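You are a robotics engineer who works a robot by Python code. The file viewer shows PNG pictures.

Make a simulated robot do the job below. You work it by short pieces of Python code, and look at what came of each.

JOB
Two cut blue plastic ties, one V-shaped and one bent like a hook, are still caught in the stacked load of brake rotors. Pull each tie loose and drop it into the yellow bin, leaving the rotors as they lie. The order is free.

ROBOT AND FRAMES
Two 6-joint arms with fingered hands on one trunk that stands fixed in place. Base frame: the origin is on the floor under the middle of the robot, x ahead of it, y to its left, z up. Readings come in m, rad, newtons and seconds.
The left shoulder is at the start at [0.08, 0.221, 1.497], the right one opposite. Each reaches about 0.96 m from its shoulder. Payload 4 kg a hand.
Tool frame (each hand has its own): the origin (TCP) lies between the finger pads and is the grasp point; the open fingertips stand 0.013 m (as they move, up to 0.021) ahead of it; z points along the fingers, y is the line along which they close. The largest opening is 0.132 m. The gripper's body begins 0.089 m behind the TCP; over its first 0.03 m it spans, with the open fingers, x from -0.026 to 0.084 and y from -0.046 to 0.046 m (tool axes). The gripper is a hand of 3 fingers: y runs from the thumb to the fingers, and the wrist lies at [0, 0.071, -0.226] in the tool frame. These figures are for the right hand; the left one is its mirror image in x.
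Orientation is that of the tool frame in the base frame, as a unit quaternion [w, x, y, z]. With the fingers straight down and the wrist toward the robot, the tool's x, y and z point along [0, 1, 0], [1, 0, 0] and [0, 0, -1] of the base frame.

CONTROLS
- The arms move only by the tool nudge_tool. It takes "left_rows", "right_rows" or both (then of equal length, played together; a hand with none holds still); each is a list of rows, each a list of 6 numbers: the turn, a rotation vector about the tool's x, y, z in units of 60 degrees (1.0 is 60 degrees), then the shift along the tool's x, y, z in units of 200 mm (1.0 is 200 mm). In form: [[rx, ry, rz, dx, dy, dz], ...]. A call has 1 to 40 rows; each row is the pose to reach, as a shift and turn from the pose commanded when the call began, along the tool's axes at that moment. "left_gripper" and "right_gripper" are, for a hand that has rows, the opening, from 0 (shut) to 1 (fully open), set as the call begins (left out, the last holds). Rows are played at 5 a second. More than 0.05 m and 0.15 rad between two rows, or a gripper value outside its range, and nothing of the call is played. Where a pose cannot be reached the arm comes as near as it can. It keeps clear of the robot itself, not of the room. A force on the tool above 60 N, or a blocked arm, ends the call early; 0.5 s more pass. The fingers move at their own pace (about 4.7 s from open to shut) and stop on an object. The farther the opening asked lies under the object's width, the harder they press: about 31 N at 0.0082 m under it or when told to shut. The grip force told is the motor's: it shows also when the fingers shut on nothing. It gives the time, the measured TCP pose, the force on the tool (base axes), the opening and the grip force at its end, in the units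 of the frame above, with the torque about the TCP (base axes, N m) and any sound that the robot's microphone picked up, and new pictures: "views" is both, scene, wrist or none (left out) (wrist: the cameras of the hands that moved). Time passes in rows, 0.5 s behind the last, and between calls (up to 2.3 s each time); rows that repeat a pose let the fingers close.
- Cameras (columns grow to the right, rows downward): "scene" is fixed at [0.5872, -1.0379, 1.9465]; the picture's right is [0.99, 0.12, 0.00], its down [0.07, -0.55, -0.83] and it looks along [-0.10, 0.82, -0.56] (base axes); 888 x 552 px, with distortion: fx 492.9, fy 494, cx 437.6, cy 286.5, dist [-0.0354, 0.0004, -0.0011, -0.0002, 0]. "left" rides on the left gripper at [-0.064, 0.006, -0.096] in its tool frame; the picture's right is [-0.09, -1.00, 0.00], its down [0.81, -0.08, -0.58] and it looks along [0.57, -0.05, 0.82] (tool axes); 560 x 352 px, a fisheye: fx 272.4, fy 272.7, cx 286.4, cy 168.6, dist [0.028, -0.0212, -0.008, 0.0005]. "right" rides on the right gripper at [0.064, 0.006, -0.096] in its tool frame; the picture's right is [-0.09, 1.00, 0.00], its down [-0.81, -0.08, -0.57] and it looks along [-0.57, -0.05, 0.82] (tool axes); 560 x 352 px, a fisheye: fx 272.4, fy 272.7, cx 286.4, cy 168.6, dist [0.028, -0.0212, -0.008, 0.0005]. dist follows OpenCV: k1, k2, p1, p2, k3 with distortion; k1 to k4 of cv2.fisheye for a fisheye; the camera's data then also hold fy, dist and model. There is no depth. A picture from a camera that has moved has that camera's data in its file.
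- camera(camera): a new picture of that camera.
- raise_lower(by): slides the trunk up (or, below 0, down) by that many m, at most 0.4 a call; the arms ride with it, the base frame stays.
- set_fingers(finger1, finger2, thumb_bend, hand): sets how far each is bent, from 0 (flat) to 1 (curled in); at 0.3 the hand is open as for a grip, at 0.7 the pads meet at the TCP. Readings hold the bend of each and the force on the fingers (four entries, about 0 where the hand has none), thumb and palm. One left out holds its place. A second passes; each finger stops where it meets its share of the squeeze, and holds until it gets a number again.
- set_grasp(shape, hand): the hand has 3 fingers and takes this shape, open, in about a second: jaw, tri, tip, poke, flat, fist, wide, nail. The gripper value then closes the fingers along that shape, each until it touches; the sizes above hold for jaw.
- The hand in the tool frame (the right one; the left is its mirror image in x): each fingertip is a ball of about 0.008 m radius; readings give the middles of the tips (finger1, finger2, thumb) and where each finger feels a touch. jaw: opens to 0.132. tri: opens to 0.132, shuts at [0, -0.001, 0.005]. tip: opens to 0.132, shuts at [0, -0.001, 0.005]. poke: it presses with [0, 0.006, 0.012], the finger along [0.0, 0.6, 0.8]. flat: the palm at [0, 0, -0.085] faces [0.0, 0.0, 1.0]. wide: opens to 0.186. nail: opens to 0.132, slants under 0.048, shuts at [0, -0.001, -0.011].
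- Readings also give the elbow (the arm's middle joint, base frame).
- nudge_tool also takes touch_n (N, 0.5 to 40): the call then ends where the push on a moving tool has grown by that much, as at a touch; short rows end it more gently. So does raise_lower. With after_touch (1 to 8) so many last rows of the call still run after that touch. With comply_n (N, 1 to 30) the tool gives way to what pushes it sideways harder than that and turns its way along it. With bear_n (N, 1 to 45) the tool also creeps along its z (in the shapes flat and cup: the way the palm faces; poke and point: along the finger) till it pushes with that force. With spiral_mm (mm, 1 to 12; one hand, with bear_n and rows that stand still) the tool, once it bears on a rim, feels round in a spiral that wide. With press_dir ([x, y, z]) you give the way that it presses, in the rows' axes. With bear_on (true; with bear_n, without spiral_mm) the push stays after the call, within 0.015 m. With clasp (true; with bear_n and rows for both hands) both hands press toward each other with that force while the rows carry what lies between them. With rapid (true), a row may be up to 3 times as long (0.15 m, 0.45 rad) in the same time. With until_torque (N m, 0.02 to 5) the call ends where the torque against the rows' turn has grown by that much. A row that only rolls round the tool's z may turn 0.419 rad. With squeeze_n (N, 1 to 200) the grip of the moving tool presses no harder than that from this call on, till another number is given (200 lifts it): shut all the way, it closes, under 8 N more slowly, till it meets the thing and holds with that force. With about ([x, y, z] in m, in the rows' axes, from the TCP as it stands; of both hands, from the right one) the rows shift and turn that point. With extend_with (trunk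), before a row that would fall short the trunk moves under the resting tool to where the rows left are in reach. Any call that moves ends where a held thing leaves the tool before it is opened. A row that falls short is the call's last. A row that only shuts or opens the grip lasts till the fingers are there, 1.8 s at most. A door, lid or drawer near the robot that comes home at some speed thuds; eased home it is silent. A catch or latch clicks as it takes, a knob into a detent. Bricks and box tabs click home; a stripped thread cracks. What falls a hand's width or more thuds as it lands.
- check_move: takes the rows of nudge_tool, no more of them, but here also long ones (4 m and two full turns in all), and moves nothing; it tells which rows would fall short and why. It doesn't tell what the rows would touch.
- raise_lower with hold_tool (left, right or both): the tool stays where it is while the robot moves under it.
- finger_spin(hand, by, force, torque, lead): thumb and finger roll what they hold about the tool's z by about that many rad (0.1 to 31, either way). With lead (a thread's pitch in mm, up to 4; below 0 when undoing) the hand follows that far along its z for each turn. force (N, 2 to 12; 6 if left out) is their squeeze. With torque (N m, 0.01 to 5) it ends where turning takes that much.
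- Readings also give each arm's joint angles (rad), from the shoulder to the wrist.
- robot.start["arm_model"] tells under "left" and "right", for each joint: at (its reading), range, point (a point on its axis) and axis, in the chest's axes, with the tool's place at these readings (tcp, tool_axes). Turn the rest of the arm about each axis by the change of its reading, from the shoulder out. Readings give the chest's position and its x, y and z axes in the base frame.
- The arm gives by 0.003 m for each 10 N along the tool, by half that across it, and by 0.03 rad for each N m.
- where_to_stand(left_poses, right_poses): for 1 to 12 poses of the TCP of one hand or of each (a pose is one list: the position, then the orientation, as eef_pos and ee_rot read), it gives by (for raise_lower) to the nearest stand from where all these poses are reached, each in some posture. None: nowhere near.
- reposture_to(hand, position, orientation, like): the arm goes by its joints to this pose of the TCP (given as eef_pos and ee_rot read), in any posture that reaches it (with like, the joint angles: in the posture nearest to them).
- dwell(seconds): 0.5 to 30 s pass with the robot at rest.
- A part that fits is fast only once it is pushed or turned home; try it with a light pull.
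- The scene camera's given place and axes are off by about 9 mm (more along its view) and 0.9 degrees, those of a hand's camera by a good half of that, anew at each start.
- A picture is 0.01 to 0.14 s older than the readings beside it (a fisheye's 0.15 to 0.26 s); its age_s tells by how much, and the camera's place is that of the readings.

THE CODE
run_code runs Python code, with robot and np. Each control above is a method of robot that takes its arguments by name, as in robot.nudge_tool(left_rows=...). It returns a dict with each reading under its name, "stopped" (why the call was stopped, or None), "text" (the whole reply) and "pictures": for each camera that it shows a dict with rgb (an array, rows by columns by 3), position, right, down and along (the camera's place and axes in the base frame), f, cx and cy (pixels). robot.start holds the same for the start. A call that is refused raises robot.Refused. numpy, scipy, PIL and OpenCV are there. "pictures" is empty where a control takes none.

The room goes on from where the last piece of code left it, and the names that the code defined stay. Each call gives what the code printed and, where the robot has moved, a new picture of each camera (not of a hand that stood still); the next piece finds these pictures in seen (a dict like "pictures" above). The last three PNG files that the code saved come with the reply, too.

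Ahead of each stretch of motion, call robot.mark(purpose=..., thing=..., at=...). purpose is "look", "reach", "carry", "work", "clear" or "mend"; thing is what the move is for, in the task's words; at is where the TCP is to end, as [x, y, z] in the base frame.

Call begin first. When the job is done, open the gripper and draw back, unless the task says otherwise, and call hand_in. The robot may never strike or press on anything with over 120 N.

Request:
begin()

```text
The code runs in /workdir/runs/start0.
t: 0.0
left_eef_pos: [0.2804, 0.4279, 0.9967]
left_ee_rot: [-0.003, 0.685, 0.685, 0.248]
left_ft_force: [-0.3, -0.4, 0.9]
left_wrist_torque: [0.0, -0.01, 0.0]
left_finger_gap: 0.132
left_grip_force: 0.0
left_shape: jaw
left_bend: [0.3, 0.3, 0.3]
left_finger forces: [0.0, 0.0, 0.0, 0.0, 0.0, 0.0]
left_fingertips: [[-0.0127, 0.0742, 0.0056], [0.0118, 0.0743, 0.0051], [0.0003, -0.075, 0.0045]]
left_joint angles: [0.581, -0.384, 0.0, 2.311, -0.511, -2.009, -0.658]
left_elbow: [-0.0103, 0.1642, 1.1357]
right_eef_pos: [0.2356, -0.2472, 1.6587]
right_ee_rot: [-0.001, 0.707, 0.708, 0.0]
right_ft_force: [-0.1, -0.3, 0.2]
right_wrist_torque: [-0.01, 0.01, 0.04]
right_finger_gap: 0.1319
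right_grip_force: 0.1
right_shape: jaw
right_bend: [0.3, 0.3, 0.3]
right_finger forces: [0.0, 0.0, 0.0, 0.1, 0.1, 0.0]
right_fingertips: [[0.0121, 0.0736, 0.0048], [-0.012, 0.0744, 0.0054], [0.0002, -0.0749, 0.0033]]
right_joint angles: [0.119, 1.677, 0.0, 2.012, 0.079, 1.901, -0.065]
right_elbow: [0.4479, -0.2659, 1.5731]
trunk travel left (down, up): [-0.749, 0.091]
chest position: [0.0013, 0.0001, 1.4972]
chest axes: [[1.0, -0.0002, -0.0017], [0.0002, 1.0, 0.0001], [0.0017, -0.0001, 1.0]]
at 0 s; pictures: scene, right, left
```

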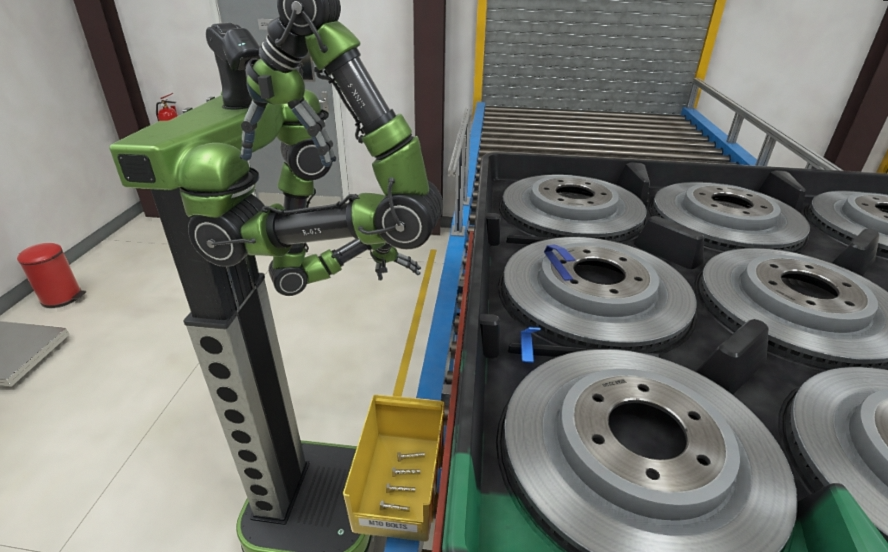

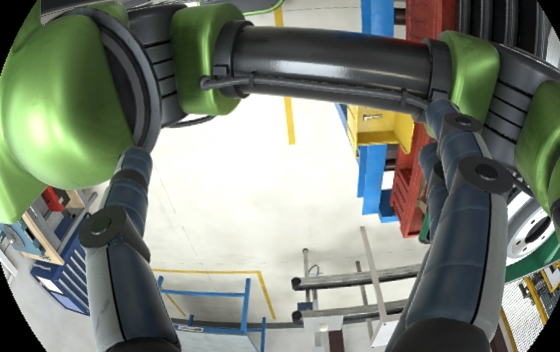

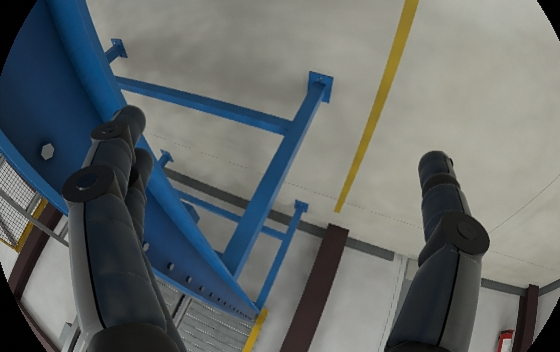

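```python
from PIL import Image
import cv2, json
s=robot.start
print(s.keys())
print(s['arm_model'])
p=s['pictures']['scene']
print({k:v for k,v in p.items() if k!='rgb'})
print({k:v for k,v in s['pictures']['right'].items() if k!='rgb'})
def crop(pic,box,sc,name):
    im=Image.fromarray(pic['rgb'] if isinstance(pic,dict) else pic).crop(box)
    im=im.resize((int(im.width*sc),int(im.height*sc)),Image.BICUBIC); im.save(name)
crop(p,(470,210,670,390),5,'a.png')
crop(p,(320,370,500,552),5,'b.png')
crop(p,(0,0,888,552),1.8,'c.png')
```

```text
dict_keys(['stopped', 'text', 't', 'left_eef_pos', 'left_ee_rot', 'left_ft_force', 'left_wrist_torque', 'left_finger_gap', 'left_grip_force', 'left_shape', 'left_bend', 'left_finger forces', 'left_fingertips', 'left_joint angles', 'left_elbow', 'right_eef_pos', 'right_ee_rot', 'right_ft_force', 'right_wrist_torque', 'right_finger_gap', 'right_grip_force', 'right_shape', 'right_bend', 'right_finger forces', 'right_fingertips', 'right_joint angles', 'right_elbow', 'trunk travel left (down, up)', 'chest position', 'chest axes', 'pictures', 'arm_model'])
{'left': {'at': [0.58207, -0.38485, 0.0, 2.31169, -0.51068, -2.0087, -0.65816], 'range': [[-1.8675, 1.8675], [-1.15192, 2.16421], [0.0, 0.0], [0.03491, 2.56563], [-2.86234, 2.86234], [-2.00713, 2.00713], [-3.00197, 3.00197]], 'point': [[0.0772, 0.221, 0.1039], [0.0774, 0.221, 0.0003], [0.0423, 0.1977, -0.1041], [-0.0102, 0.1629, -0.3617], [0.0866, 0.2266, -0.359], [0.2685, 0.3464, -0.2776], [0.2444, 0.3676, -0.3398]], 'axis': [[-0.0017, 0.0001, 1.0], [0.5497, -0.8353, 0.001], [0.0, 0.0, 0.0], [0.5497, -0.8353, 0.001], [-0.7823, -0.5153, -0.3499], [0.6227, -0.6351, -0.457], [0.3437, -0.3027, 0.889]], 'slides': [False, False, False, False, False, False, False], 'tcp': [0.2786, 0.4283, -0.4992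], 'tool_axes': [[-0.0628, 0.9371, 0.3434], [0.9387, -0.0614, 0.3393], [0.339, 0.3436, -0.8758]]}, 'right': {'at': [0.11798, 1.67656, 0.0, 2.01184, 0.07906, 1.89997, -0.0651], 'range': [[-1.8675, 1.8675], [-1.15192, 2.16421], [0.0, 0.0], [0.03491, 2.56563], [-2.86234, 2.86234], [-2.00713, 2.00713], [-3.00197, 3.00197]], 'point': [[0.0772, -0.2207, 0.1039], [0.0774, -0.2207, 0.0003], [0.1885, -0.2339, 0.0124], [0.4436, -0.2641, 0.0783], [0.419, -0.2612, 0.1915], [0.2986, -0.247, 0.3899], [0.2537, -0.2469, 0.3361]], 'axis': [[0.0017, -0.0001, -1.0], [-0.1177, -0.993, -0.0001], [0.0, 0.0, 0.0], [-0.1177, -0.993, -0.0001], [-0.518, 0.0613, 0.8532], [-0.0504, -0.9979, 0.0411], [-0.6407, 0.0007, -0.7678]], 'slides': [False, False, False, False, False, False, False], 'tcp': [0.2285, -0.2468, 0.1641], 'tool_axes': [[0.0004, 1.0, 0.0006], [1.0, -0.0004, 0.0028], [0.0028, 0.0006, -1.0]]}}
{'position': array([ 0.5872, -1.0379,  1.9465]), 'right': array([0.9931, 0.1174, 0.    ]), 'down': array([ 0.0656, -0.5547, -0.8295]), 'along': array([-0.0973,  0.8237, -0.5586]), 'f': 492.9, 'cx': 437.6, 'cy': 286.5, 'fy': 494.0, 'dist': array([-0.0354,  0.0004, -0.0011, -0.0002,  0.    ]), 'model': 'radial', 'age_s': 0.079}
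{'position': array([ 0.2399, -0.1843,  1.7564]), 'right': array([ 0.9957, -0.0921, -0.001 ]), 'down': array([-0.0748, -0.8146,  0.5752]), 'along': array([-0.0539, -0.5726, -0.8181]), 'f': 272.4, 'cx': 286.4, 'cy': 168.6, 'fy': 272.7, 'dist': array([ 0.028 , -0.0212, -0.008 ,  0.0005]), 'model': 'fisheye', 'age_s': 0.25}
at 0 s; pictures: a.png, b.png, c.png
```

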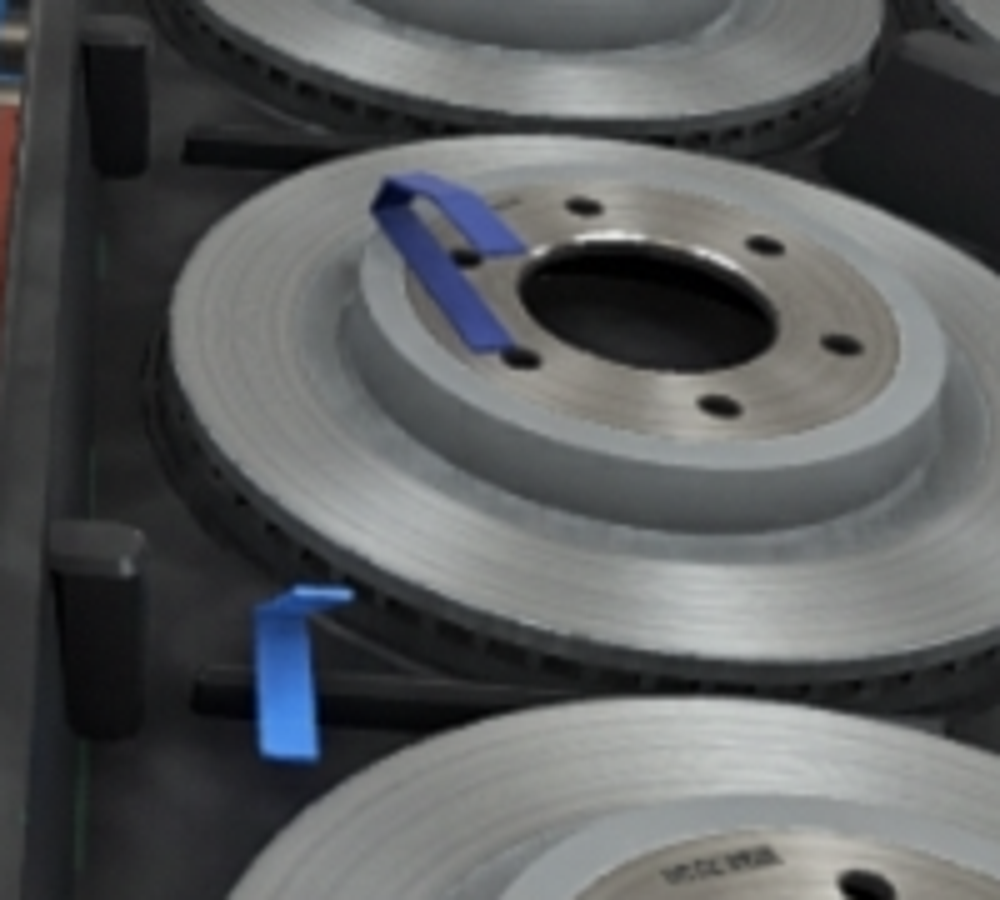

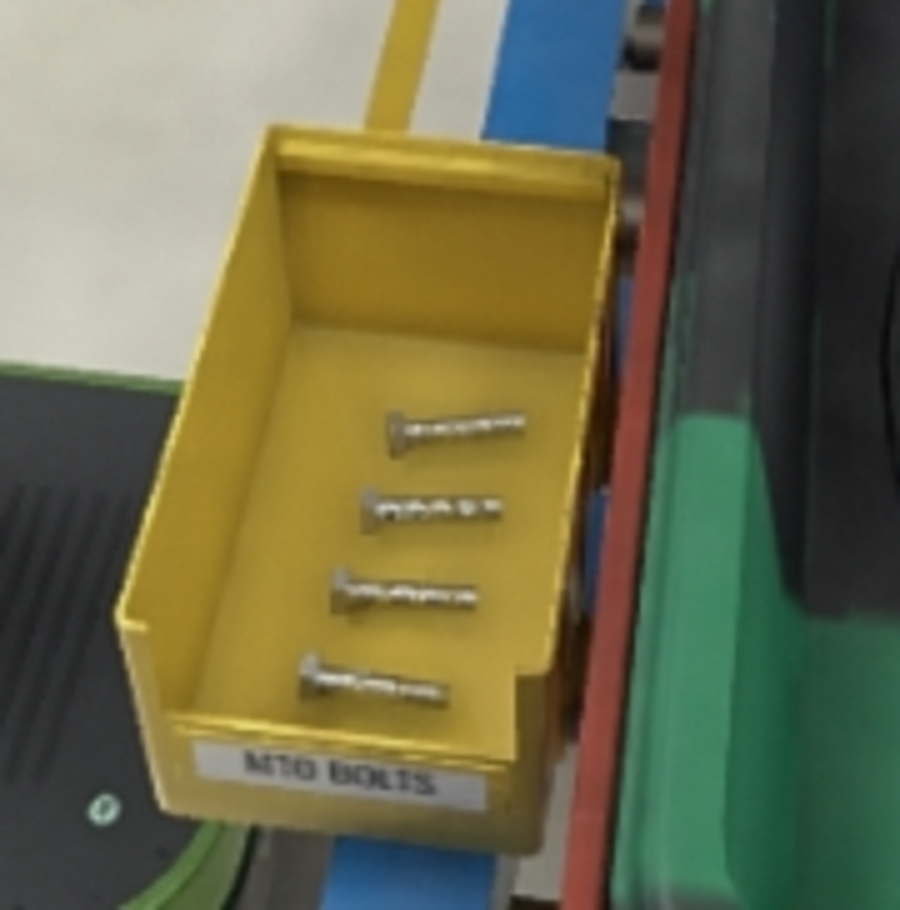

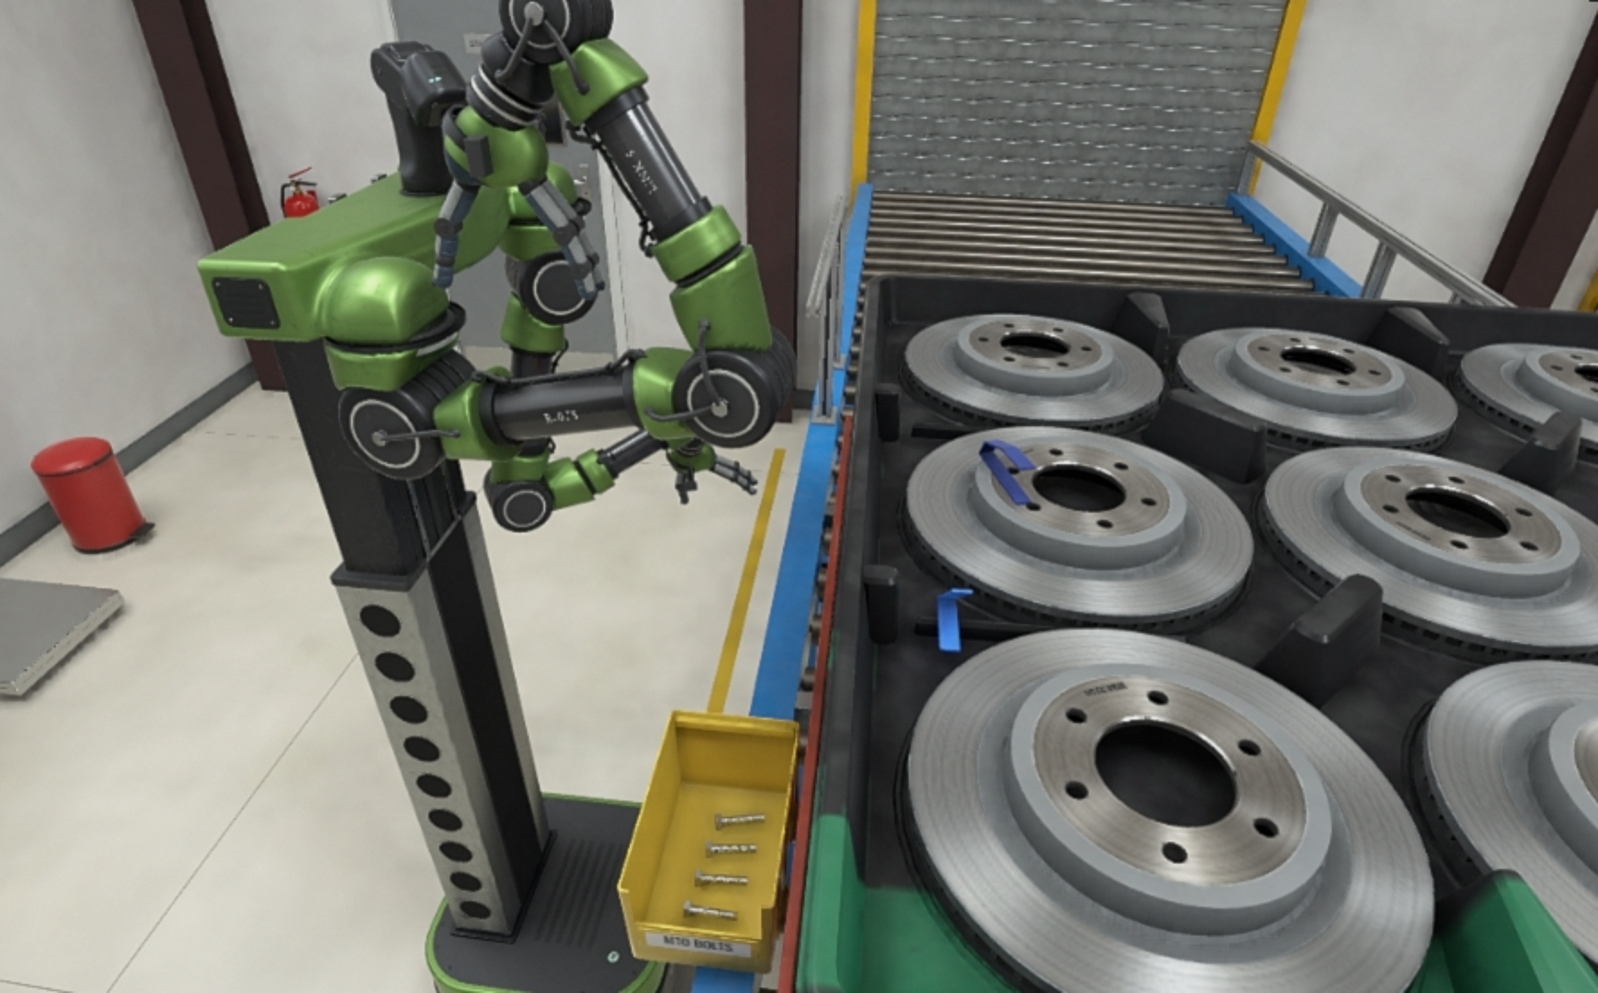

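```python
from scipy.spatial.transform import Rotation as Rot, Slerp
def Kmat(p): return np.array([[p['f'],0,p['cx']],[0,p['fy'],p['cy']],[0,0,1.]])
def ray(p,uv):
    uv=np.array(uv,float).reshape(-1,1,2)
    if p['model']=='fisheye': n=cv2.fisheye.undistortPoints(uv,Kmat(p),np.array(p['dist'],float))
    else: n=cv2.undistortPoints(uv,Kmat(p),np.array(p['dist'],float))
    n=n.reshape(-1,2)
    d=n[:,:1]*p['right']+n[:,1:]*p['down']+p['along']
    d/=np.linalg.norm(d,axis=1,keepdims=True)
    return d.squeeze()
def proj(p,X):
    X=np.array(X,float).reshape(-1,3)-p['position']
    c=np.stack([X@p['right'],X@p['down'],X@p['along']],1)
    if p['model']=='fisheye':
        r=np.hypot(c[:,0],c[:,1]); th=np.arctan2(r,c[:,2]); k=p['dist']
        td=th*(1+k[0]*th**2+k[1]*th**4+k[2]*th**6+k[3]*th**8)
        uv=np.stack([p['f']*td*c[:,0]/r+p['cx'],p['fy']*td*c[:,1]/r+p['cy']],1)
    else:
        uv=cv2.projectPoints(c,np.zeros(3),np.zeros(3),Kmat(p),np.array(p['dist'],float))[0].reshape(-1,2)
    return uv.squeeze()
def atz(p,uv,z):
    d=np.atleast_2d(ray(p,uv)); return (p['position']+d*((z-p['position'][2])/d[:,2:3])).squeeze()
def tri(obs):
    A=np.zeros((3,3));b=np.zeros(3)
    for p,uv in obs:
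        d=ray(p,uv);M=np.eye(3)-np.outer(d,d);A+=M;b+=M@p['position']
    X=np.linalg.solve(A,b)
    return X,[np.round(proj(p,X)-uv,1) for p,uv in obs]
def avg(cam,n=8):
    ps=[robot.camera(camera=cam)['pictures'][cam] for i in range(n)]
    q=dict(ps[-1]); q['rgb']=np.clip(np.mean([a['rgb'].astype(float) for a in ps],0),0,255).astype(np.uint8); return q
def cropg(pic,box,sc,name,step=10,gamma=1.0):
    a=pic['rgb'].astype(float)/255; a=(a**gamma*255).astype(np.uint8)
    im=Image.fromarray(a).crop(box)
    im=np.array(im.resize((int(im.width*sc),int(im.height*sc)),Image.BICUBIC)).copy()
    for u in range((box[0]//step+1)*step,box[2],step):
        x=int((u-box[0]+.5)*sc); cv2.line(im,(x,0),(x,8),(255,255,0),1); cv2.putText(im,str(u),(x-12,20),0,0.35,(255,255,0),1)
        for v in range((box[1]//step+1)*step,box[3],step):
            cv2.circle(im,(x,int((v-box[1]+.5)*sc)),1,(255,255,0),-1)
    for v in range((box[1]//step+1)*step,box[3],step):
        y=int((v-box[1]+.5)*sc); cv2.line(im,(0,y),(8,y),(255,255,0),1); cv2.putText(im,str(v),(10,y+4),0,0.35,(255,255,0),1)
    Image.fromarray(im).save(name)
np.set_printoptions(precision=4,suppress=True)
S0=avg('scene',12); R0=avg('right',8)
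cropg(S0,(505,230,605,375),7,'a.png')
cropg(R0,(330,0,560,290),4,'b.png',20)
cropg(S0,(330,380,490,552),6,'c.png')
```

```text
at 0 s; pictures: a.png, b.png, c.png
```

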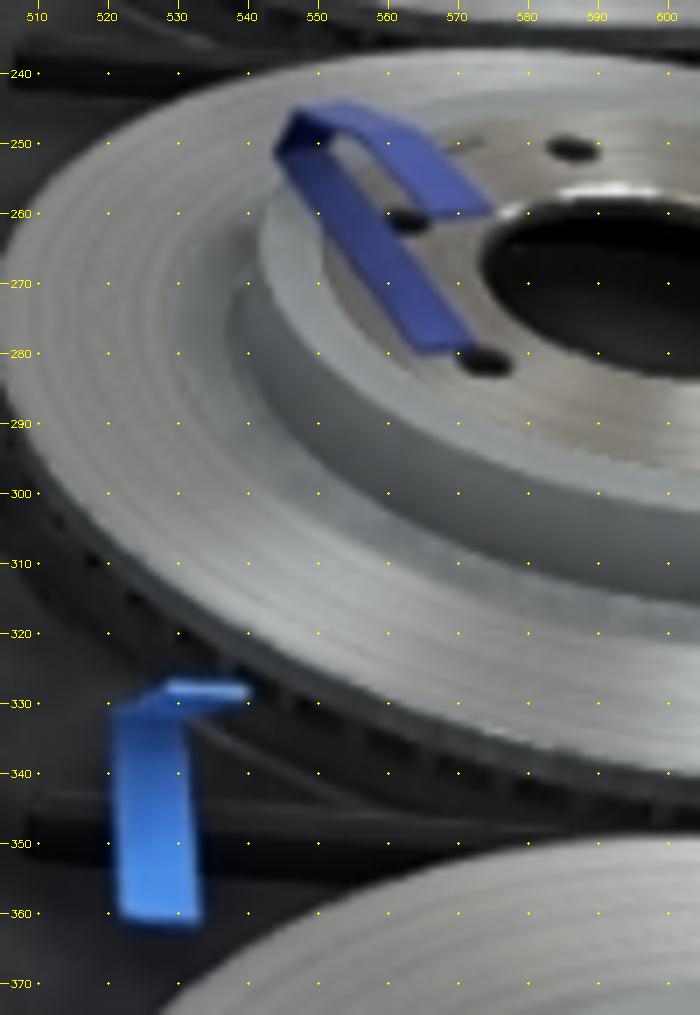

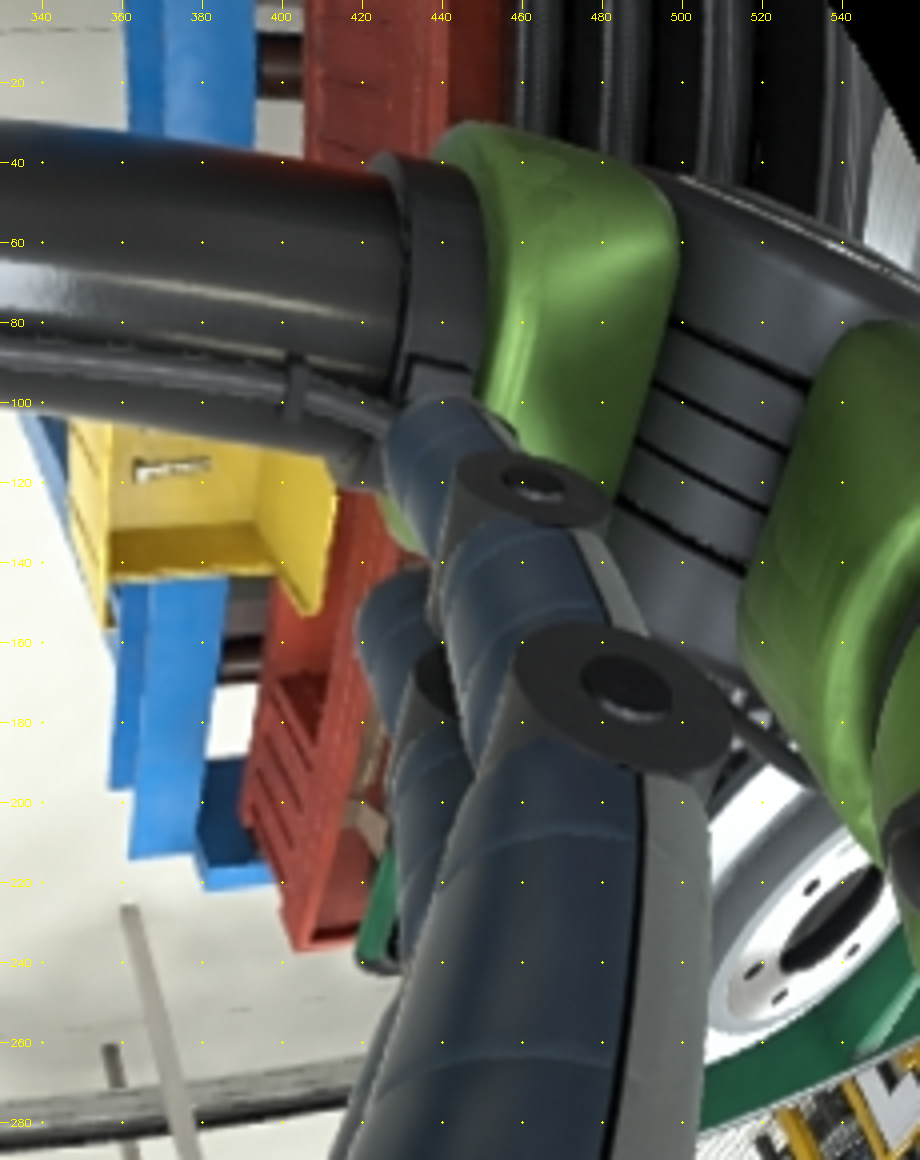

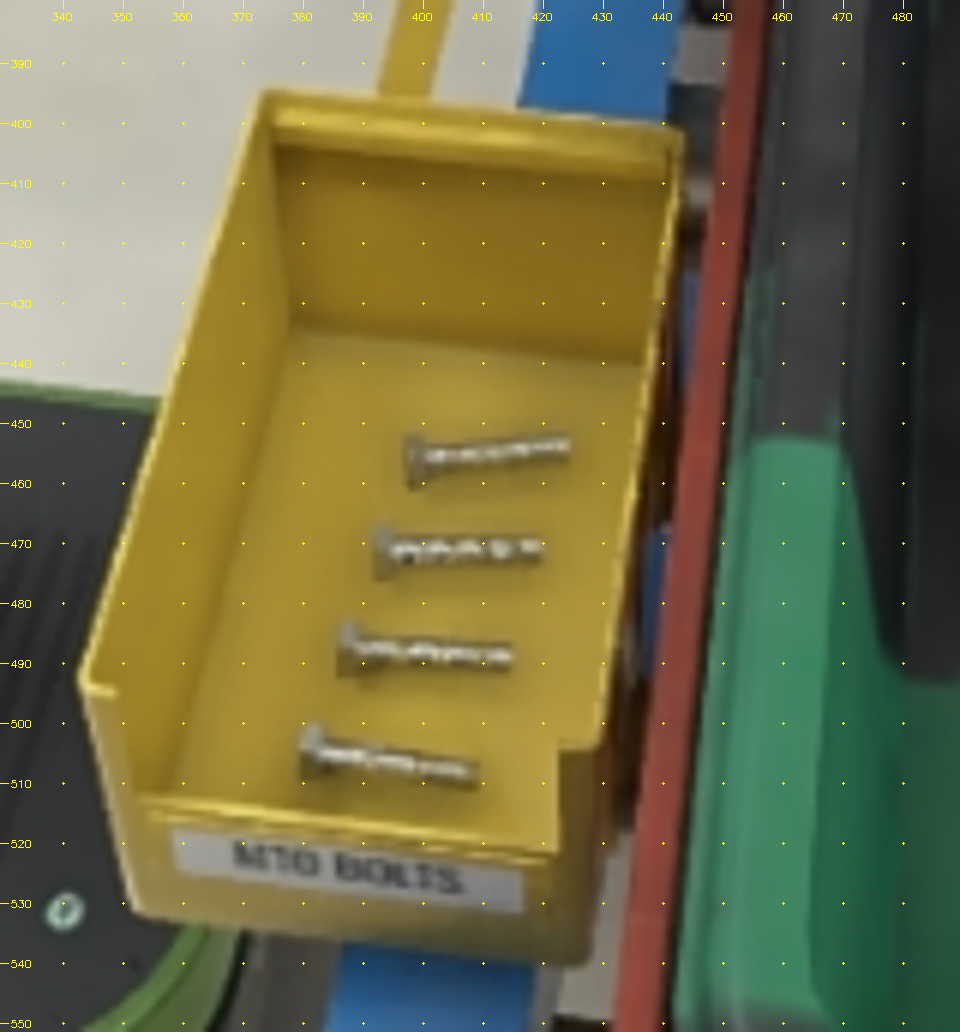

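```python
for n,a,b in [('binNL',(343,494),(355,156)),('binNR',(429,504),(409,153)),('bolthead',(381,504),(364,117)),('bolttip',(409,508),(382,115)),('rotor',(648,429),(537.5,229)),('hole',(598,439),(517.5,242.5)),('hole',(653,473),(517.5,242.5)),('hole',(598,439),(532,221)),('hole',(703,460),(524.5,249)),('hole',(653,473),(524.5,249))]:
    print(n,tri([(S0,a),(R0,b)]))
for z in (1.2,1.25,1.3,1.35,1.4):
    print(z,atz(S0,[(648,429),(599,271),(573,191),(568,280),(570,260),(527,361)],z).round(3).tolist())
```

```text
binNL (array([ 0.3736, -0.563 ,  1.1858]), [array([ 3.3, -0.7]), array([-2. ,  0.8])])
binNR (array([ 0.5215, -0.5639,  1.1871]), [array([ 2.9, -1.1]), array([-1.8,  0.6])])
bolthead (array([ 0.4206, -0.5071,  1.0775]), [array([ 2.9, -0.8]), array([-1.9,  0.7])])
bolttip (array([ 0.4747, -0.5057,  1.0729]), [array([ 2.9, -1. ]), array([-1.9,  0.7])])
rotor (array([ 0.7981, -0.6123,  1.4726]), [array([ 2.4, -2.2]), array([-1.4, -0.1])])
hole (array([ 0.7336, -0.6379,  1.4763]), [array([ 2.3, -1.9]), array([-1.3, -0. ])])
hole (array([ 0.7855, -0.674 ,  1.4577]), [array([-4.8,  4.1]), array([2.4, 0.1])])
hole (array([ 0.7569, -0.5984,  1.4502]), [array([ 12.4, -11.7]), array([-7.9,  0.3])])
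hole (array([ 0.8203, -0.6835,  1.4846]), [array([-14.1,  12.4]), array([6.5, 0.8])])
hole (array([ 0.7883, -0.6785,  1.4767]), [array([ 2.9, -2.5]), array([-1.4, -0.1])])
1.2 [[0.914, -0.374, 1.2], [0.906, 0.195, 1.2], [0.895, 0.771, 1.2], [0.812, 0.137, 1.2], [0.829, 0.247, 1.2], [0.689, -0.207, 1.2]]
1.25 [[0.892, -0.418, 1.25], [0.884, 0.113, 1.25], [0.874, 0.65, 1.25], [0.797, 0.058, 1.25], [0.813, 0.161, 1.25], [0.682, -0.263, 1.25]]
1.3 [[0.87, -0.463, 1.3], [0.863, 0.03, 1.3], [0.853, 0.528, 1.3], [0.782, -0.02, 1.3], [0.797, 0.075, 1.3], [0.675, -0.319, 1.3]]
1.35 [[0.848, -0.507, 1.35], [0.842, -0.053, 1.35], [0.833, 0.407, 1.35], [0.767, -0.099, 1.35], [0.781, -0.011, 1.35], [0.668, -0.374, 1.35]]
1.4 [[0.826, -0.552, 1.4], [0.82, -0.135, 1.4], [0.812, 0.286, 1.4], [0.752, -0.178, 1.4], [0.764, -0.097, 1.4], [0.662, -0.43, 1.4]]
at 0 s; pictures: none, as the robot has not moved
```

```python
from scipy.optimize import least_squares
AM=s['arm_model']['right']
def q2R(q): return Rot.from_quat([q[1],q[2],q[3],q[0]]).as_matrix()
def R2q(R): x=Rot.from_matrix(R).as_quat(); return [x[3],x[0],x[1],x[2]]
def fk(q,chest=np.array([0.0013,0,1.4972])):
    R=np.eye(3);t=np.zeros(3);pts=[]
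    for i in range(7):
        P=np.array(AM['point'][i]);a=np.array(AM['axis'][i]); pts.append(R@P+t+chest)
        if np.linalg.norm(a)<.5: continue
        Ri=Rot.from_rotvec(a/np.linalg.norm(a)*(q[i]-AM['at'][i])).as_matrix()
        t=R@(P-Ri@P)+t; R=R@Ri
    return R@np.array(AM['tcp'])+t+chest, R@np.array(AM['tool_axes']).T, np.array(pts)
idx=[0,1,3,4,5,6]; lo=np.array(AM['range'])[idx,0]; hi=np.array(AM['range'])[idx,1]
def ik(P,R,q0,chest=np.array([0.0013,0,1.4972])):
    def full(x): q=np.zeros(7);q[idx]=x;return q
    def f(x):
        p_,R_,_=fk(full(x),chest); return np.r_[p_-P,0.2*Rot.from_matrix(R_@R.T).as_rotvec()]
    r=least_squares(f,np.clip(np.array(q0)[idx],lo+1e-4,hi-1e-4),bounds=(lo,hi))
    return full(r.x),np.linalg.norm(r.fun)
RD=np.array([[0,1,0],[1,0,0],[0,0,-1.]]).T
def ori(tilt,az=0,roll=0):
    # fingers lean forward by tilt, toward azimuth az, roll about tool z
    return Rot.from_euler('z',az,degrees=True).as_matrix()@Rot.from_euler('y',-tilt,degrees=True).as_matrix()@RD@Rot.from_euler('z',roll,degrees=True).as_matrix()
q0=s['right_joint angles']; print(fk(q0))
for name,P in [('V',(0.72,-0.26,1.50)),('hook',(0.66,-0.43,1.44)),('bin',(0.45,-0.46,1.21))]:
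  for roll in (0,90,-90):
    for tilt in (0,15,30,45,60):
        q,e=ik(np.array(P),ori(tilt,0 if name!='bin' else -30,roll),[0.1,1.3,0,1.0,0,-1,np.radians(roll)*-0.5])
        pts=fk(q)[2]
        print(name,roll,tilt,round(e,3),q.round(2),pts[3].round(2),pts[5].round(2))
print(atz(S0,[(373,395),(443,401),(343,494),(429,504)],1.186))
print(atz(S0,[(504,275),(696,305),(504,420),(796,480)],1.44))
```

```text
(array([ 0.2299, -0.247 ,  1.6613]), array([[ 0.0015,  1.    ,  0.0044],
       [ 1.    , -0.0015,  0.0004],
       [ 0.0004,  0.0044, -1.    ]]), array([[ 0.0785, -0.2207,  1.6011],
       [ 0.0787, -0.2207,  1.4975],
       [ 0.1898, -0.234 ,  1.5096],
       [ 0.4448, -0.2645,  1.5757],
       [ 0.4202, -0.2615,  1.6888],
       [ 0.2997, -0.2472,  1.8872],
       [ 0.2548, -0.2471,  1.8333]]))
V 0 0 0.158 [ 0.06  1.83  0.    0.03 -0.08 -2.01 -0.15] [ 0.43 -0.24  1.63] [ 0.77 -0.26  1.7 ]
V 0 15 0.126 [ 0.07  1.85  0.    0.03 -0.04 -2.01 -0.12] [ 0.43 -0.24  1.64] [ 0.76 -0.27  1.71]
V 0 30 0.184 [ 0.07  0.91  0.    1.72 -0.   -2.01 -0.09] [ 0.4  -0.24  1.3 ] [ 0.6  -0.26  1.58]
V 0 45 0.138 [ 0.08  0.85  0.    1.86  0.05 -2.01 -0.06] [ 0.38 -0.25  1.28] [ 0.56 -0.26  1.57]
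V 0 60 0.092 [ 0.09  0.81  0.    1.95  0.07 -2.01 -0.04] [ 0.38 -0.25  1.27] [ 0.54 -0.26  1.57]
V 90 0 0.019 [ 0.17  1.88  0.    0.03  0.76 -2.    1.71] [ 0.42 -0.28  1.65] [ 0.75 -0.33  1.73]
V 90 15 0.046 [ 0.22  1.29  0.    1.27  1.03 -2.01  2.06] [ 0.44 -0.3   1.43] [ 0.66 -0.35  1.7 ]
V 90 30 0.021 [ 0.22  1.17  0.    1.54  0.99 -2.01  1.95] [ 0.43 -0.3   1.39] [ 0.6  -0.34  1.68]
V 90 45 0.0 [ 0.22  1.06  0.    1.74  0.94 -1.97  1.82] [ 0.42 -0.3   1.35] [ 0.56 -0.33  1.66]
V 90 60 0.0 [ 0.24  0.91  0.    1.92  0.93 -1.79  1.66] [ 0.39 -0.3   1.3 ] [ 0.52 -0.33  1.61]
V -90 0 0.025 [-0.05  1.88  0.    0.03 -0.75 -1.95 -1.81] [ 0.42 -0.21  1.65] [ 0.76 -0.19  1.73]
V -90 15 0.036 [-0.08  1.29  0.    1.29 -0.94 -2.01 -2.13] [ 0.45 -0.19  1.43] [ 0.66 -0.17  1.7 ]
V -90 30 0.015 [-0.07  1.17  0.    1.57 -0.88 -2.01 -2.02] [ 0.44 -0.19  1.39] [ 0.61 -0.18  1.69]
V -90 45 0.0 [-0.07  1.05  0.    1.79 -0.81 -1.95 -1.88] [ 0.42 -0.2   1.34] [ 0.56 -0.19  1.66]
V -90 60 0.0 [-0.07  0.9   0.    1.97 -0.78 -1.77 -1.72] [ 0.4  -0.2   1.29] [ 0.52 -0.19  1.61]
hook 0 0 0.147 [ 0.34  1.75  0.    0.03 -0.37 -2.01 -0.71] [ 0.42 -0.34  1.6 ] [ 0.74 -0.45  1.64]
hook 0 15 0.209 [ 0.22  0.9   0.    1.63 -0.85 -2.01 -1.02] [ 0.39 -0.29  1.29] [ 0.61 -0.34  1.55]
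hook 0 30 0.173 [ 0.4   0.73  0.    1.87 -0.02 -2.01 -0.46] [ 0.34 -0.33  1.24] [ 0.53 -0.41  1.52]
hook 0 45 0.128 [ 0.46  0.69  0.    1.96  0.2  -2.01 -0.33] [ 0.32 -0.34  1.23] [ 0.49 -0.43  1.52]
hook 0 60 0.082 [ 0.49  0.67  0.    2.02  0.31 -2.01 -0.27] [ 0.31 -0.35  1.23] [ 0.47 -0.43  1.52]
hook 90 0 0.057 [ 0.43  1.79  0.    0.03  0.73 -2.01  1.52] [ 0.4  -0.37  1.62] [ 0.71 -0.51  1.66]
hook 90 15 0.075 [ 0.55  1.07  0.    1.48  1.21 -2.01  1.93] [ 0.37 -0.4   1.35] [ 0.56 -0.52  1.61]
hook 90 30 0.042 [ 0.57  0.99  0.    1.65  1.21 -2.01  1.79] [ 0.36 -0.4   1.32] [ 0.53 -0.51  1.6 ]
hook 90 45 0.006 [ 0.59  0.92  0.    1.77  1.21 -2.01  1.64] [ 0.35 -0.4   1.3 ] [ 0.5  -0.5   1.59]
hook 90 60 0.0 [ 0.63  0.79  0.    1.9   1.24 -1.85  1.46] [ 0.32 -0.39  1.26] [ 0.46 -0.5   1.55]
hook -90 0 0.033 [ 0.21  1.21  0.    1.29 -0.88 -2.01 -2.43] [ 0.43 -0.3   1.4 ] [ 0.67 -0.34  1.65]
hook -90 15 0.022 [ 0.24  1.09  0.    1.58 -0.75 -2.01 -2.31] [ 0.42 -0.3   1.36] [ 0.6  -0.35  1.65]
hook -90 30 0.003 [ 0.29  0.99  0.    1.8  -0.6  -2.01 -2.15] [ 0.4  -0.31  1.32] [ 0.55 -0.36  1.63]
hook -90 45 0.0 [ 0.32  0.86  0.    1.99 -0.48 -1.89 -1.98] [ 0.37 -0.32  1.28] [ 0.5  -0.36  1.6 ]
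hook -90 60 0.0 [ 0.34  0.71  0.    2.13 -0.39 -1.69 -1.8 ] [ 0.34 -0.31  1.24] [ 0.46 -0.36  1.55]
bin 0 0 0.21 [ 0.57 -0.06  0.    2.32 -0.06 -2.01 -0.1 ] [ 0.09 -0.23  1.12] [ 0.33 -0.38  1.31]
bin 0 15 0.163 [ 0.58 -0.06  0.    2.37 -0.03 -2.01 -0.08] [ 0.09 -0.23  1.12] [ 0.32 -0.38  1.32]
bin 0 30 0.115 [ 0.58 -0.06  0.    2.42 -0.01 -2.01 -0.06] [ 0.09 -0.23  1.12] [ 0.32 -0.38  1.34]
bin 0 45 0.068 [ 0.59 -0.06  0.    2.46  0.01 -2.01 -0.06] [ 0.09 -0.23  1.12] [ 0.31 -0.37  1.35]
bin 0 60 0.02 [ 0.6  -0.05  0.    2.5   0.03 -2.01 -0.06] [ 0.09 -0.23  1.12] [ 0.3  -0.37  1.36]
bin 90 0 0.235 [ 0.84  0.53  0.    2.15  1.36 -2.01 -3.  ] [ 0.23 -0.38  1.19] [ 0.35 -0.52  1.48]
bin 90 15 0.041 [ 0.78  0.26  0.    2.25  0.95 -2.01  1.93] [ 0.17 -0.31  1.15] [ 0.34 -0.48  1.4 ]
bin 90 30 0.005 [ 0.8   0.21  0.    2.34  0.93 -2.01  1.76] [ 0.16 -0.3   1.14] [ 0.31 -0.46  1.4 ]
bin 90 45 0.0 [ 0.84  0.04  0.    2.43  0.93 -1.8   1.51] [ 0.12 -0.26  1.12] [ 0.28 -0.44  1.37]
bin 90 60 0.0 [ 0.88 -0.14  0.    2.45  0.99 -1.54  1.19] [ 0.07 -0.21  1.12] [ 0.25 -0.42  1.32]
bin -90 0 0.063 [ 0.37  0.34  0.    2.12 -0.99 -2.01 -2.18] [ 0.23 -0.28  1.16] [ 0.46 -0.37  1.4 ]
bin -90 15 0.031 [ 0.38  0.27  0.    2.26 -0.9  -2.01 -2.  ] [ 0.21 -0.27  1.15] [ 0.42 -0.36  1.4 ]
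bin -90 30 0.0 [ 0.38  0.21  0.    2.36 -0.86 -1.99 -1.83] [ 0.19 -0.26  1.14] [ 0.39 -0.34  1.41]
bin -90 45 0.0 [ 0.35  0.02  0.    2.46 -0.83 -1.74 -1.57] [ 0.12 -0.24  1.12] [ 0.35 -0.32  1.37]
bin -90 60 0.0 [ 0.33 -0.18  0.    2.48 -0.87 -1.44 -1.26] [ 0.05 -0.21  1.12] [ 0.32 -0.3   1.32]
[[ 0.3683 -0.3341  1.186 ]
 [ 0.5152 -0.3334  1.186 ]
 [ 0.3686 -0.5651  1.186 ]
 [ 0.517  -0.5659  1.186 ]]
[[ 0.6201 -0.2373  1.44  ]
 [ 0.9573 -0.2959  1.44  ]
 [ 0.6226 -0.5926  1.44  ]
 [ 0.9678 -0.6478  1.44  ]]
at 0 s; pictures: none, as the robot has not moved
```

```python
CH=np.array([0.0013,0,1.4972+0.088])
for name,P in [('V',(0.70,-0.26,1.505)),('Vpre',(0.62,-0.27,1.59)),('Vup',(0.67,-0.26,1.59)),('hook',(0.66,-0.43,1.44)),('hookup',(0.65,-0.43,1.54)),('mid',(0.46,-0.44,1.52)),('bin',(0.45,-0.45,1.22))]:
  for roll in (90,110,135):
    for tilt in (10,20,30,40,50,60,70):
        q,e=ik(np.array(P),ori(tilt,0,roll),[0.2,1.0,0,1.6,-2.2,1.8,-1.3],CH)
        if e<1e-3:
            pts=fk(q,CH)[2]
            print(name,roll,tilt,round(e,3),q.round(2),pts[3].round(2),pts[5].round(2)); break
for y in (-0.30,-0.28,-0.26,-0.24,-0.22):
    d=ray(S0,(549,247)); print(S0['position']+d*(y-S0['position'][1])/d[1])
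print(atz(S0,[(564,280),(573,279),(566,261),(575,260)],1.473))
```

```text
V 90 40 0.0 [ 0.23  0.89  0.    1.83 -2.21  1.98 -1.33] [ 0.39 -0.29  1.38] [ 0.55 -0.33  1.68]
V 110 20 0.0 [ 0.2   1.02  0.    1.64 -2.29  2.   -0.91] [ 0.41 -0.29  1.42] [ 0.6  -0.33  1.71]
V 135 10 0.0 [ 0.17  1.06  0.    1.59 -2.52  1.94 -0.55] [ 0.42 -0.28  1.43] [ 0.61 -0.31  1.72]
Vpre 90 60 0.0 [ 0.33  0.84  0.    2.23 -2.06  1.93 -1.28] [ 0.37 -0.32  1.36] [ 0.42 -0.34  1.7 ]
Vpre 110 40 0.0 [ 0.3   0.98  0.    2.09 -2.13  2.   -0.81] [ 0.4  -0.32  1.41] [ 0.46 -0.34  1.75]
Vpre 135 30 0.0 [ 0.25  1.02  0.    2.06 -2.38  1.98 -0.45] [ 0.41 -0.31  1.42] [ 0.46 -0.32  1.76]
Vup 90 50 0.0 [ 0.26  0.97  0.    1.98 -2.14  1.99 -1.26] [ 0.4  -0.3   1.41] [ 0.5  -0.33  1.74]
Vup 110 40 0.0 [ 0.24  1.01  0.    1.94 -2.23  1.92 -0.91] [ 0.41 -0.3   1.42] [ 0.51 -0.33  1.75]
Vup 135 20 0.0 [ 0.19  1.13  0.    1.76 -2.46  1.99 -0.48] [ 0.43 -0.29  1.46] [ 0.55 -0.31  1.78]
hook 90 50 0.0 [ 0.6   0.7   0.    1.84 -1.98  1.92 -1.71] [ 0.3  -0.37  1.32] [ 0.49 -0.5   1.59]
hook 110 30 0.0 [ 0.55  0.83  0.    1.72 -2.08  1.94 -1.23] [ 0.34 -0.38  1.36] [ 0.53 -0.5   1.62]
hook 135 10 0.0 [ 0.48  0.95  0.    1.57 -2.33  1.95 -0.78] [ 0.37 -0.37  1.4 ] [ 0.57 -0.48  1.65]
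hookup 90 50 0.0 [ 0.61  0.91  0.    1.83 -1.9   1.99 -1.51] [ 0.34 -0.4   1.38] [ 0.48 -0.5   1.69]
hookup 110 40 0.0 [ 0.59  0.94  0.    1.8  -1.97  1.91 -1.15] [ 0.35 -0.4   1.4 ] [ 0.49 -0.5   1.7 ]
hookup 135 20 0.0 [ 0.53  1.06  0.    1.67 -2.22  1.95 -0.69] [ 0.38 -0.39  1.44] [ 0.53 -0.48  1.73]
mid 90 60 0.0 [ 1.    0.62  0.    2.35 -1.44  1.99 -1.4 ] [ 0.21 -0.43  1.3 ] [ 0.26 -0.51  1.63]
mid 110 50 0.0 [ 0.98  0.66  0.    2.34 -1.52  1.91 -1.01] [ 0.22 -0.44  1.31] [ 0.27 -0.51  1.65]
mid 135 40 0.0 [ 0.94  0.7   0.    2.37 -1.73  1.86 -0.58] [ 0.24 -0.44  1.32] [ 0.28 -0.49  1.66]
bin 90 60 0.0 [ 1.04 -0.03  0.    2.08 -1.83  1.95 -2.41] [ 0.09 -0.24  1.21] [ 0.25 -0.52  1.33]
bin 110 40 0.0 [ 0.96  0.06  0.    2.12 -1.9   1.93 -1.79] [ 0.11 -0.27  1.21] [ 0.29 -0.52  1.38]
bin 135 10 0.0 [ 0.78  0.22  0.    2.09 -2.22  1.97 -1.08] [ 0.17 -0.31  1.23] [ 0.36 -0.5   1.43]
[ 0.6881 -0.3     1.5406]
[ 0.6908 -0.28    1.5296]
[ 0.6936 -0.26    1.5186]
[ 0.6963 -0.24    1.5076]
[ 0.699  -0.22    1.4965]
[[ 0.723  -0.2934  1.473 ]
 [ 0.7392 -0.2883  1.473 ]
 [ 0.7329 -0.2272  1.473 ]
 [ 0.7501 -0.2215  1.473 ]]
at 0 s; pictures: none, as the robot has not moved
```

```python
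def rows_from(P0,R0_,poses):
    return [list(np.r_[Rot.from_matrix(R0_.T@R).as_rotvec()/np.radians(60), R0_.T@(np.array(P)-P0)/0.2]) for P,R in poses]
def seg(Pa,Ra,Pb,Rb,n,ease=True):
    sl=Slerp([0,1],Rot.from_matrix([Ra,Rb])); out=[]
    for i in range(1,n+1):
        t=i/n
        if ease: t=0.5*t+0.5*(3*t*t-2*t**3)
        out.append((np.array(Pa)+(np.array(Pb)-np.array(Pa))*t,sl(t).as_matrix()))
    return out
CH=np.array([0.0013,0,1.4972+0.08])
Pa=np.array(s['right_eef_pos'])+[0,0,0.08]; Ra=q2R(s['right_ee_rot'])
Pb=np.array([0.625,-0.265,1.58]); Rb=ori(55,0,92)
qb,e=ik(Pb,Rb,[0.2,1.0,0,1.6,-2.2,1.8,-1.3],CH); print(qb,e)
q=np.array(q0)
for P,R in seg(Pa,Ra,Pb,Rb,16):
    q,e=ik(P,R,q,CH); print(P.round(3),round(e,3),q.round(2))
print()
for t in np.linspace(0,1,11):
    q=np.array(q0)*(1-t)+qb*t; P,R,pts=fk(q,CH); print(P.round(3),R[:,2].round(2),R[:,1].round(2),pts[3].round(2))
print(robot.check_move(right_rows=rows_from(Pa,Ra,seg(Pa,Ra,Pb,Rb,16)))['text'])
```

```text
[ 0.3089  0.8828  0.      2.1807 -2.0757  1.97   -1.1993] 1.4055621653486212e-12
[ 0.25  -0.248  1.733] 0.0 [ 0.16  1.64  0.    2.    0.05  1.96 -0.08]
[ 0.268 -0.249  1.725] 0.004 [ 0.2   1.61  0.    2.01 -0.01  2.01 -0.11]
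[ 0.29  -0.25   1.716] 0.023 [ 0.27  1.57  0.    2.03 -0.08  2.01 -0.17]
[ 0.315 -0.251  1.706] 0.04 [ 0.37  1.53  0.    2.05 -0.19  2.01 -0.26]
[ 0.342 -0.252  1.695] 0.053 [ 0.47  1.48  0.    2.09 -0.33  2.01 -0.38]
[ 0.37  -0.253  1.684] 0.061 [ 0.54  1.41  0.    2.12 -0.48  2.01 -0.5 ]
[ 0.4   -0.255  1.672] 0.066 [ 0.59  1.34  0.    2.16 -0.64  2.01 -0.59]
[ 0.43  -0.256  1.659] 0.067 [ 0.61  1.26  0.    2.18 -0.81  2.01 -0.68]
[ 0.461 -0.257  1.647] 0.065 [ 0.6   1.18  0.    2.2  -0.98  2.01 -0.77]
[ 0.49  -0.259  1.635] 0.061 [ 0.57  1.1   0.    2.2  -1.16  2.01 -0.87]
[ 0.519 -0.26   1.623] 0.053 [ 0.54  1.03  0.    2.21 -1.34  2.01 -0.96]
[ 0.546 -0.261  1.612] 0.042 [ 0.49  0.98  0.    2.2  -1.52  2.01 -1.04]
[ 0.571 -0.263  1.602] 0.03 [ 0.43  0.94  0.    2.2  -1.69  2.01 -1.1 ]
[ 0.592 -0.264  1.593] 0.016 [ 0.38  0.92  0.    2.19 -1.85  2.01 -1.15]
[ 0.611 -0.264  1.586] 0.004 [ 0.34  0.91  0.    2.18 -1.98  2.01 -1.17]
[ 0.625 -0.265  1.58 ] 0.0 [ 0.31  0.88  0.    2.18 -2.08  1.97 -1.2 ]

[ 0.23  -0.247  1.741] [ 0.  0. -1.] [ 1. -0.  0.] [ 0.44 -0.26  1.66]
[ 0.251 -0.204  1.727] [-0.01  0.19 -0.98] [ 0.99 -0.12 -0.04] [ 0.45 -0.27  1.63]
[ 0.281 -0.167  1.718] [ 0.02  0.35 -0.94] [ 0.97 -0.24 -0.07] [ 0.45 -0.28  1.6 ]
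[ 0.322 -0.137  1.71 ] [ 0.1   0.48 -0.87] [ 0.92 -0.37 -0.1 ] [ 0.45 -0.29  1.57]
[ 0.369 -0.118  1.703] [ 0.21  0.56 -0.8 ] [ 0.86 -0.5  -0.13] [ 0.45 -0.29  1.54]
[ 0.421 -0.112  1.694] [ 0.34  0.59 -0.73] [ 0.77 -0.62 -0.15] [ 0.44 -0.3   1.51]
[ 0.474 -0.12   1.681] [ 0.48  0.56 -0.67] [ 0.65 -0.74 -0.15] [ 0.43 -0.3   1.48]
[ 0.524 -0.14   1.663] [ 0.62  0.48 -0.62] [ 0.51 -0.85 -0.15] [ 0.42 -0.31  1.45]
[ 0.568 -0.173  1.64 ] [ 0.72  0.35 -0.59] [ 0.35 -0.93 -0.13] [ 0.41 -0.31  1.42]
[ 0.603 -0.215  1.612] [ 0.79  0.19 -0.58] [ 0.17 -0.98 -0.09] [ 0.39 -0.31  1.39]
[ 0.625 -0.265  1.58 ] [ 0.82  0.   -0.57] [-0.02 -1.   -0.03] [ 0.38 -0.32  1.37]
right hand would fall short: row 3, 4, 5, 6, 7, 8, 9, 10, 11, 12, 13, 14, 15, 16 (row 3: joint 5 at its end (1 is at the shoulder); short by 0.024 m and 0.087 rad; another posture of the arm reaches the last pose; with extend_with the robot looks for a place from which the rows are in reach)
right fingertips at the last pose, as now bent (base frame): [[0.632, -0.34, 1.507], [0.618, -0.339, 1.487], [0.627, -0.191, 1.502]]
at 0 s; pictures: scene
```

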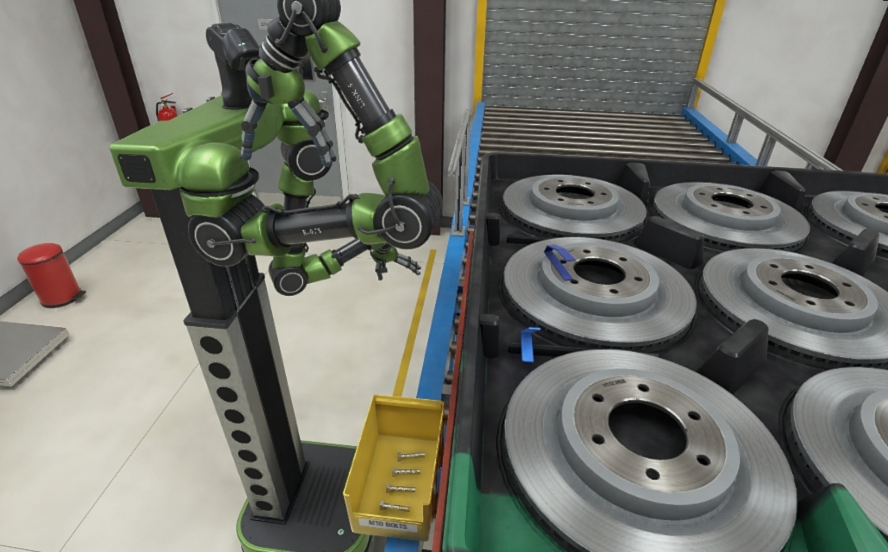

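```python
def cur(r): return np.array(r['right_eef_pos']),q2R(r['right_ee_rot'])
def brief(r):
    print({k:r[k] for k in r if k.startswith('right_') or k in('stopped','t','chest position') or 'sound' in k})
def stepmax(P0,R0_,poses):
    ps=[(P0,R0_)]+poses
    return max(np.linalg.norm(a[0]-b[0]) for a,b in zip(ps,ps[1:])),max(Rot.from_matrix(a[1].T@b[1]).magnitude() for a,b in zip(ps,ps[1:]))
Pb=np.array([0.625,-0.265,1.58]); Rb=ori(57,0,92)
robot.mark(purpose='reach',thing='V-shaped tie',at=Pb.tolist())
r=robot.raise_lower(by=0.08); brief(r)
CH=np.array(r['chest position']); Pa,Ra=cur(r); qa=np.array(r['right_joint angles'])
qb,e=ik(Pb,Rb,qb,CH); print(qb,e)
off=Pa-fk(qa,CH)[0]
poses=[]
n=20
for i in range(1,n+1):
    t=i/n; t=0.5*t+0.5*(3*t*t-2*t**3)
    P,R,_=fk(qa*(1-t)+qb*t,CH); poses.append((P+off*(1-t),R))
print(stepmax(Pa,Ra,poses))
rows=rows_from(Pa,Ra,poses)
c=robot.check_move(right_rows=rows); print(c['text'])
if 'fall short' not in c['text'].split('\n')[0] or 'no row' in c['text']:
    r=robot.nudge_tool(right_rows=rows,right_gripper=0.6,views='both'); brief(r)
```

```text
{'stopped': None, 't': 1.4, 'right_eef_pos': [0.2344, -0.2468, 1.738], 'right_ee_rot': [-0.002, 0.707, 0.708, -0.001], 'right_ft_force': [0.6, 0.4, -0.6], 'right_wrist_torque': [0.01, 0.02, -0.01], 'right_finger_gap': 0.1319, 'right_grip_force': 0.0, 'right_shape': 'jaw', 'right_bend': [0.3, 0.3, 0.3], 'right_finger forces': [0.0, 0.0, 0.0, 0.0, 0.1, 0.0], 'right_fingertips': [[0.0121, 0.0736, 0.0048], [-0.012, 0.0744, 0.0054], [0.0002, -0.0749, 0.0033]], 'right_joint angles': [0.119, 1.674, 0.0, 2.016, 0.08, 1.899, -0.066], 'right_elbow': [0.4465, -0.2654, 1.6541], 'chest position': [0.0038, 0.0007, 1.5765]}
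[ 0.3162  0.8628  0.      2.2068 -2.0752  1.9479 -1.2197] 4.444285422506584e-11
(np.float64(0.03432634216548549), 0.12759383385837256)
every row is in reach
right fingertips at the last pose, as now bent (base frame): [[0.633, -0.34, 1.589], [0.62, -0.34, 1.569], [0.629, -0.191, 1.584]]
{'stopped': None, 't': 6.7, 'right_eef_pos': [0.6235, -0.2652, 1.5843], 'right_ee_rot': [-0.008, 0.878, -0.014, 0.478], 'right_ft_force': [0.0, -0.1, -0.6], 'right_wrist_torque': [0.02, -0.01, 0.02], 'right_finger_gap': 0.0789, 'right_grip_force': 0.0, 'right_shape': 'jaw', 'right_bend': [0.46, 0.46, 0.46], 'right_finger forces': [0.0, 0.1, 0.0, 0.1, 0.0, 0.1], 'right_fingertips': [[0.0121, 0.0463, 0.0061], [-0.0126, 0.0466, 0.0063], [0.0004, -0.048, 0.0036]], 'right_joint angles': [0.316, 0.878, 0.0, 2.211, -2.068, 1.955, -1.206], 'right_elbow': [0.3759, -0.3168, 1.3655], 'chest position': [0.0042, 0.0003, 1.5763]}
at 7 s; pictures: scene, right, left
```

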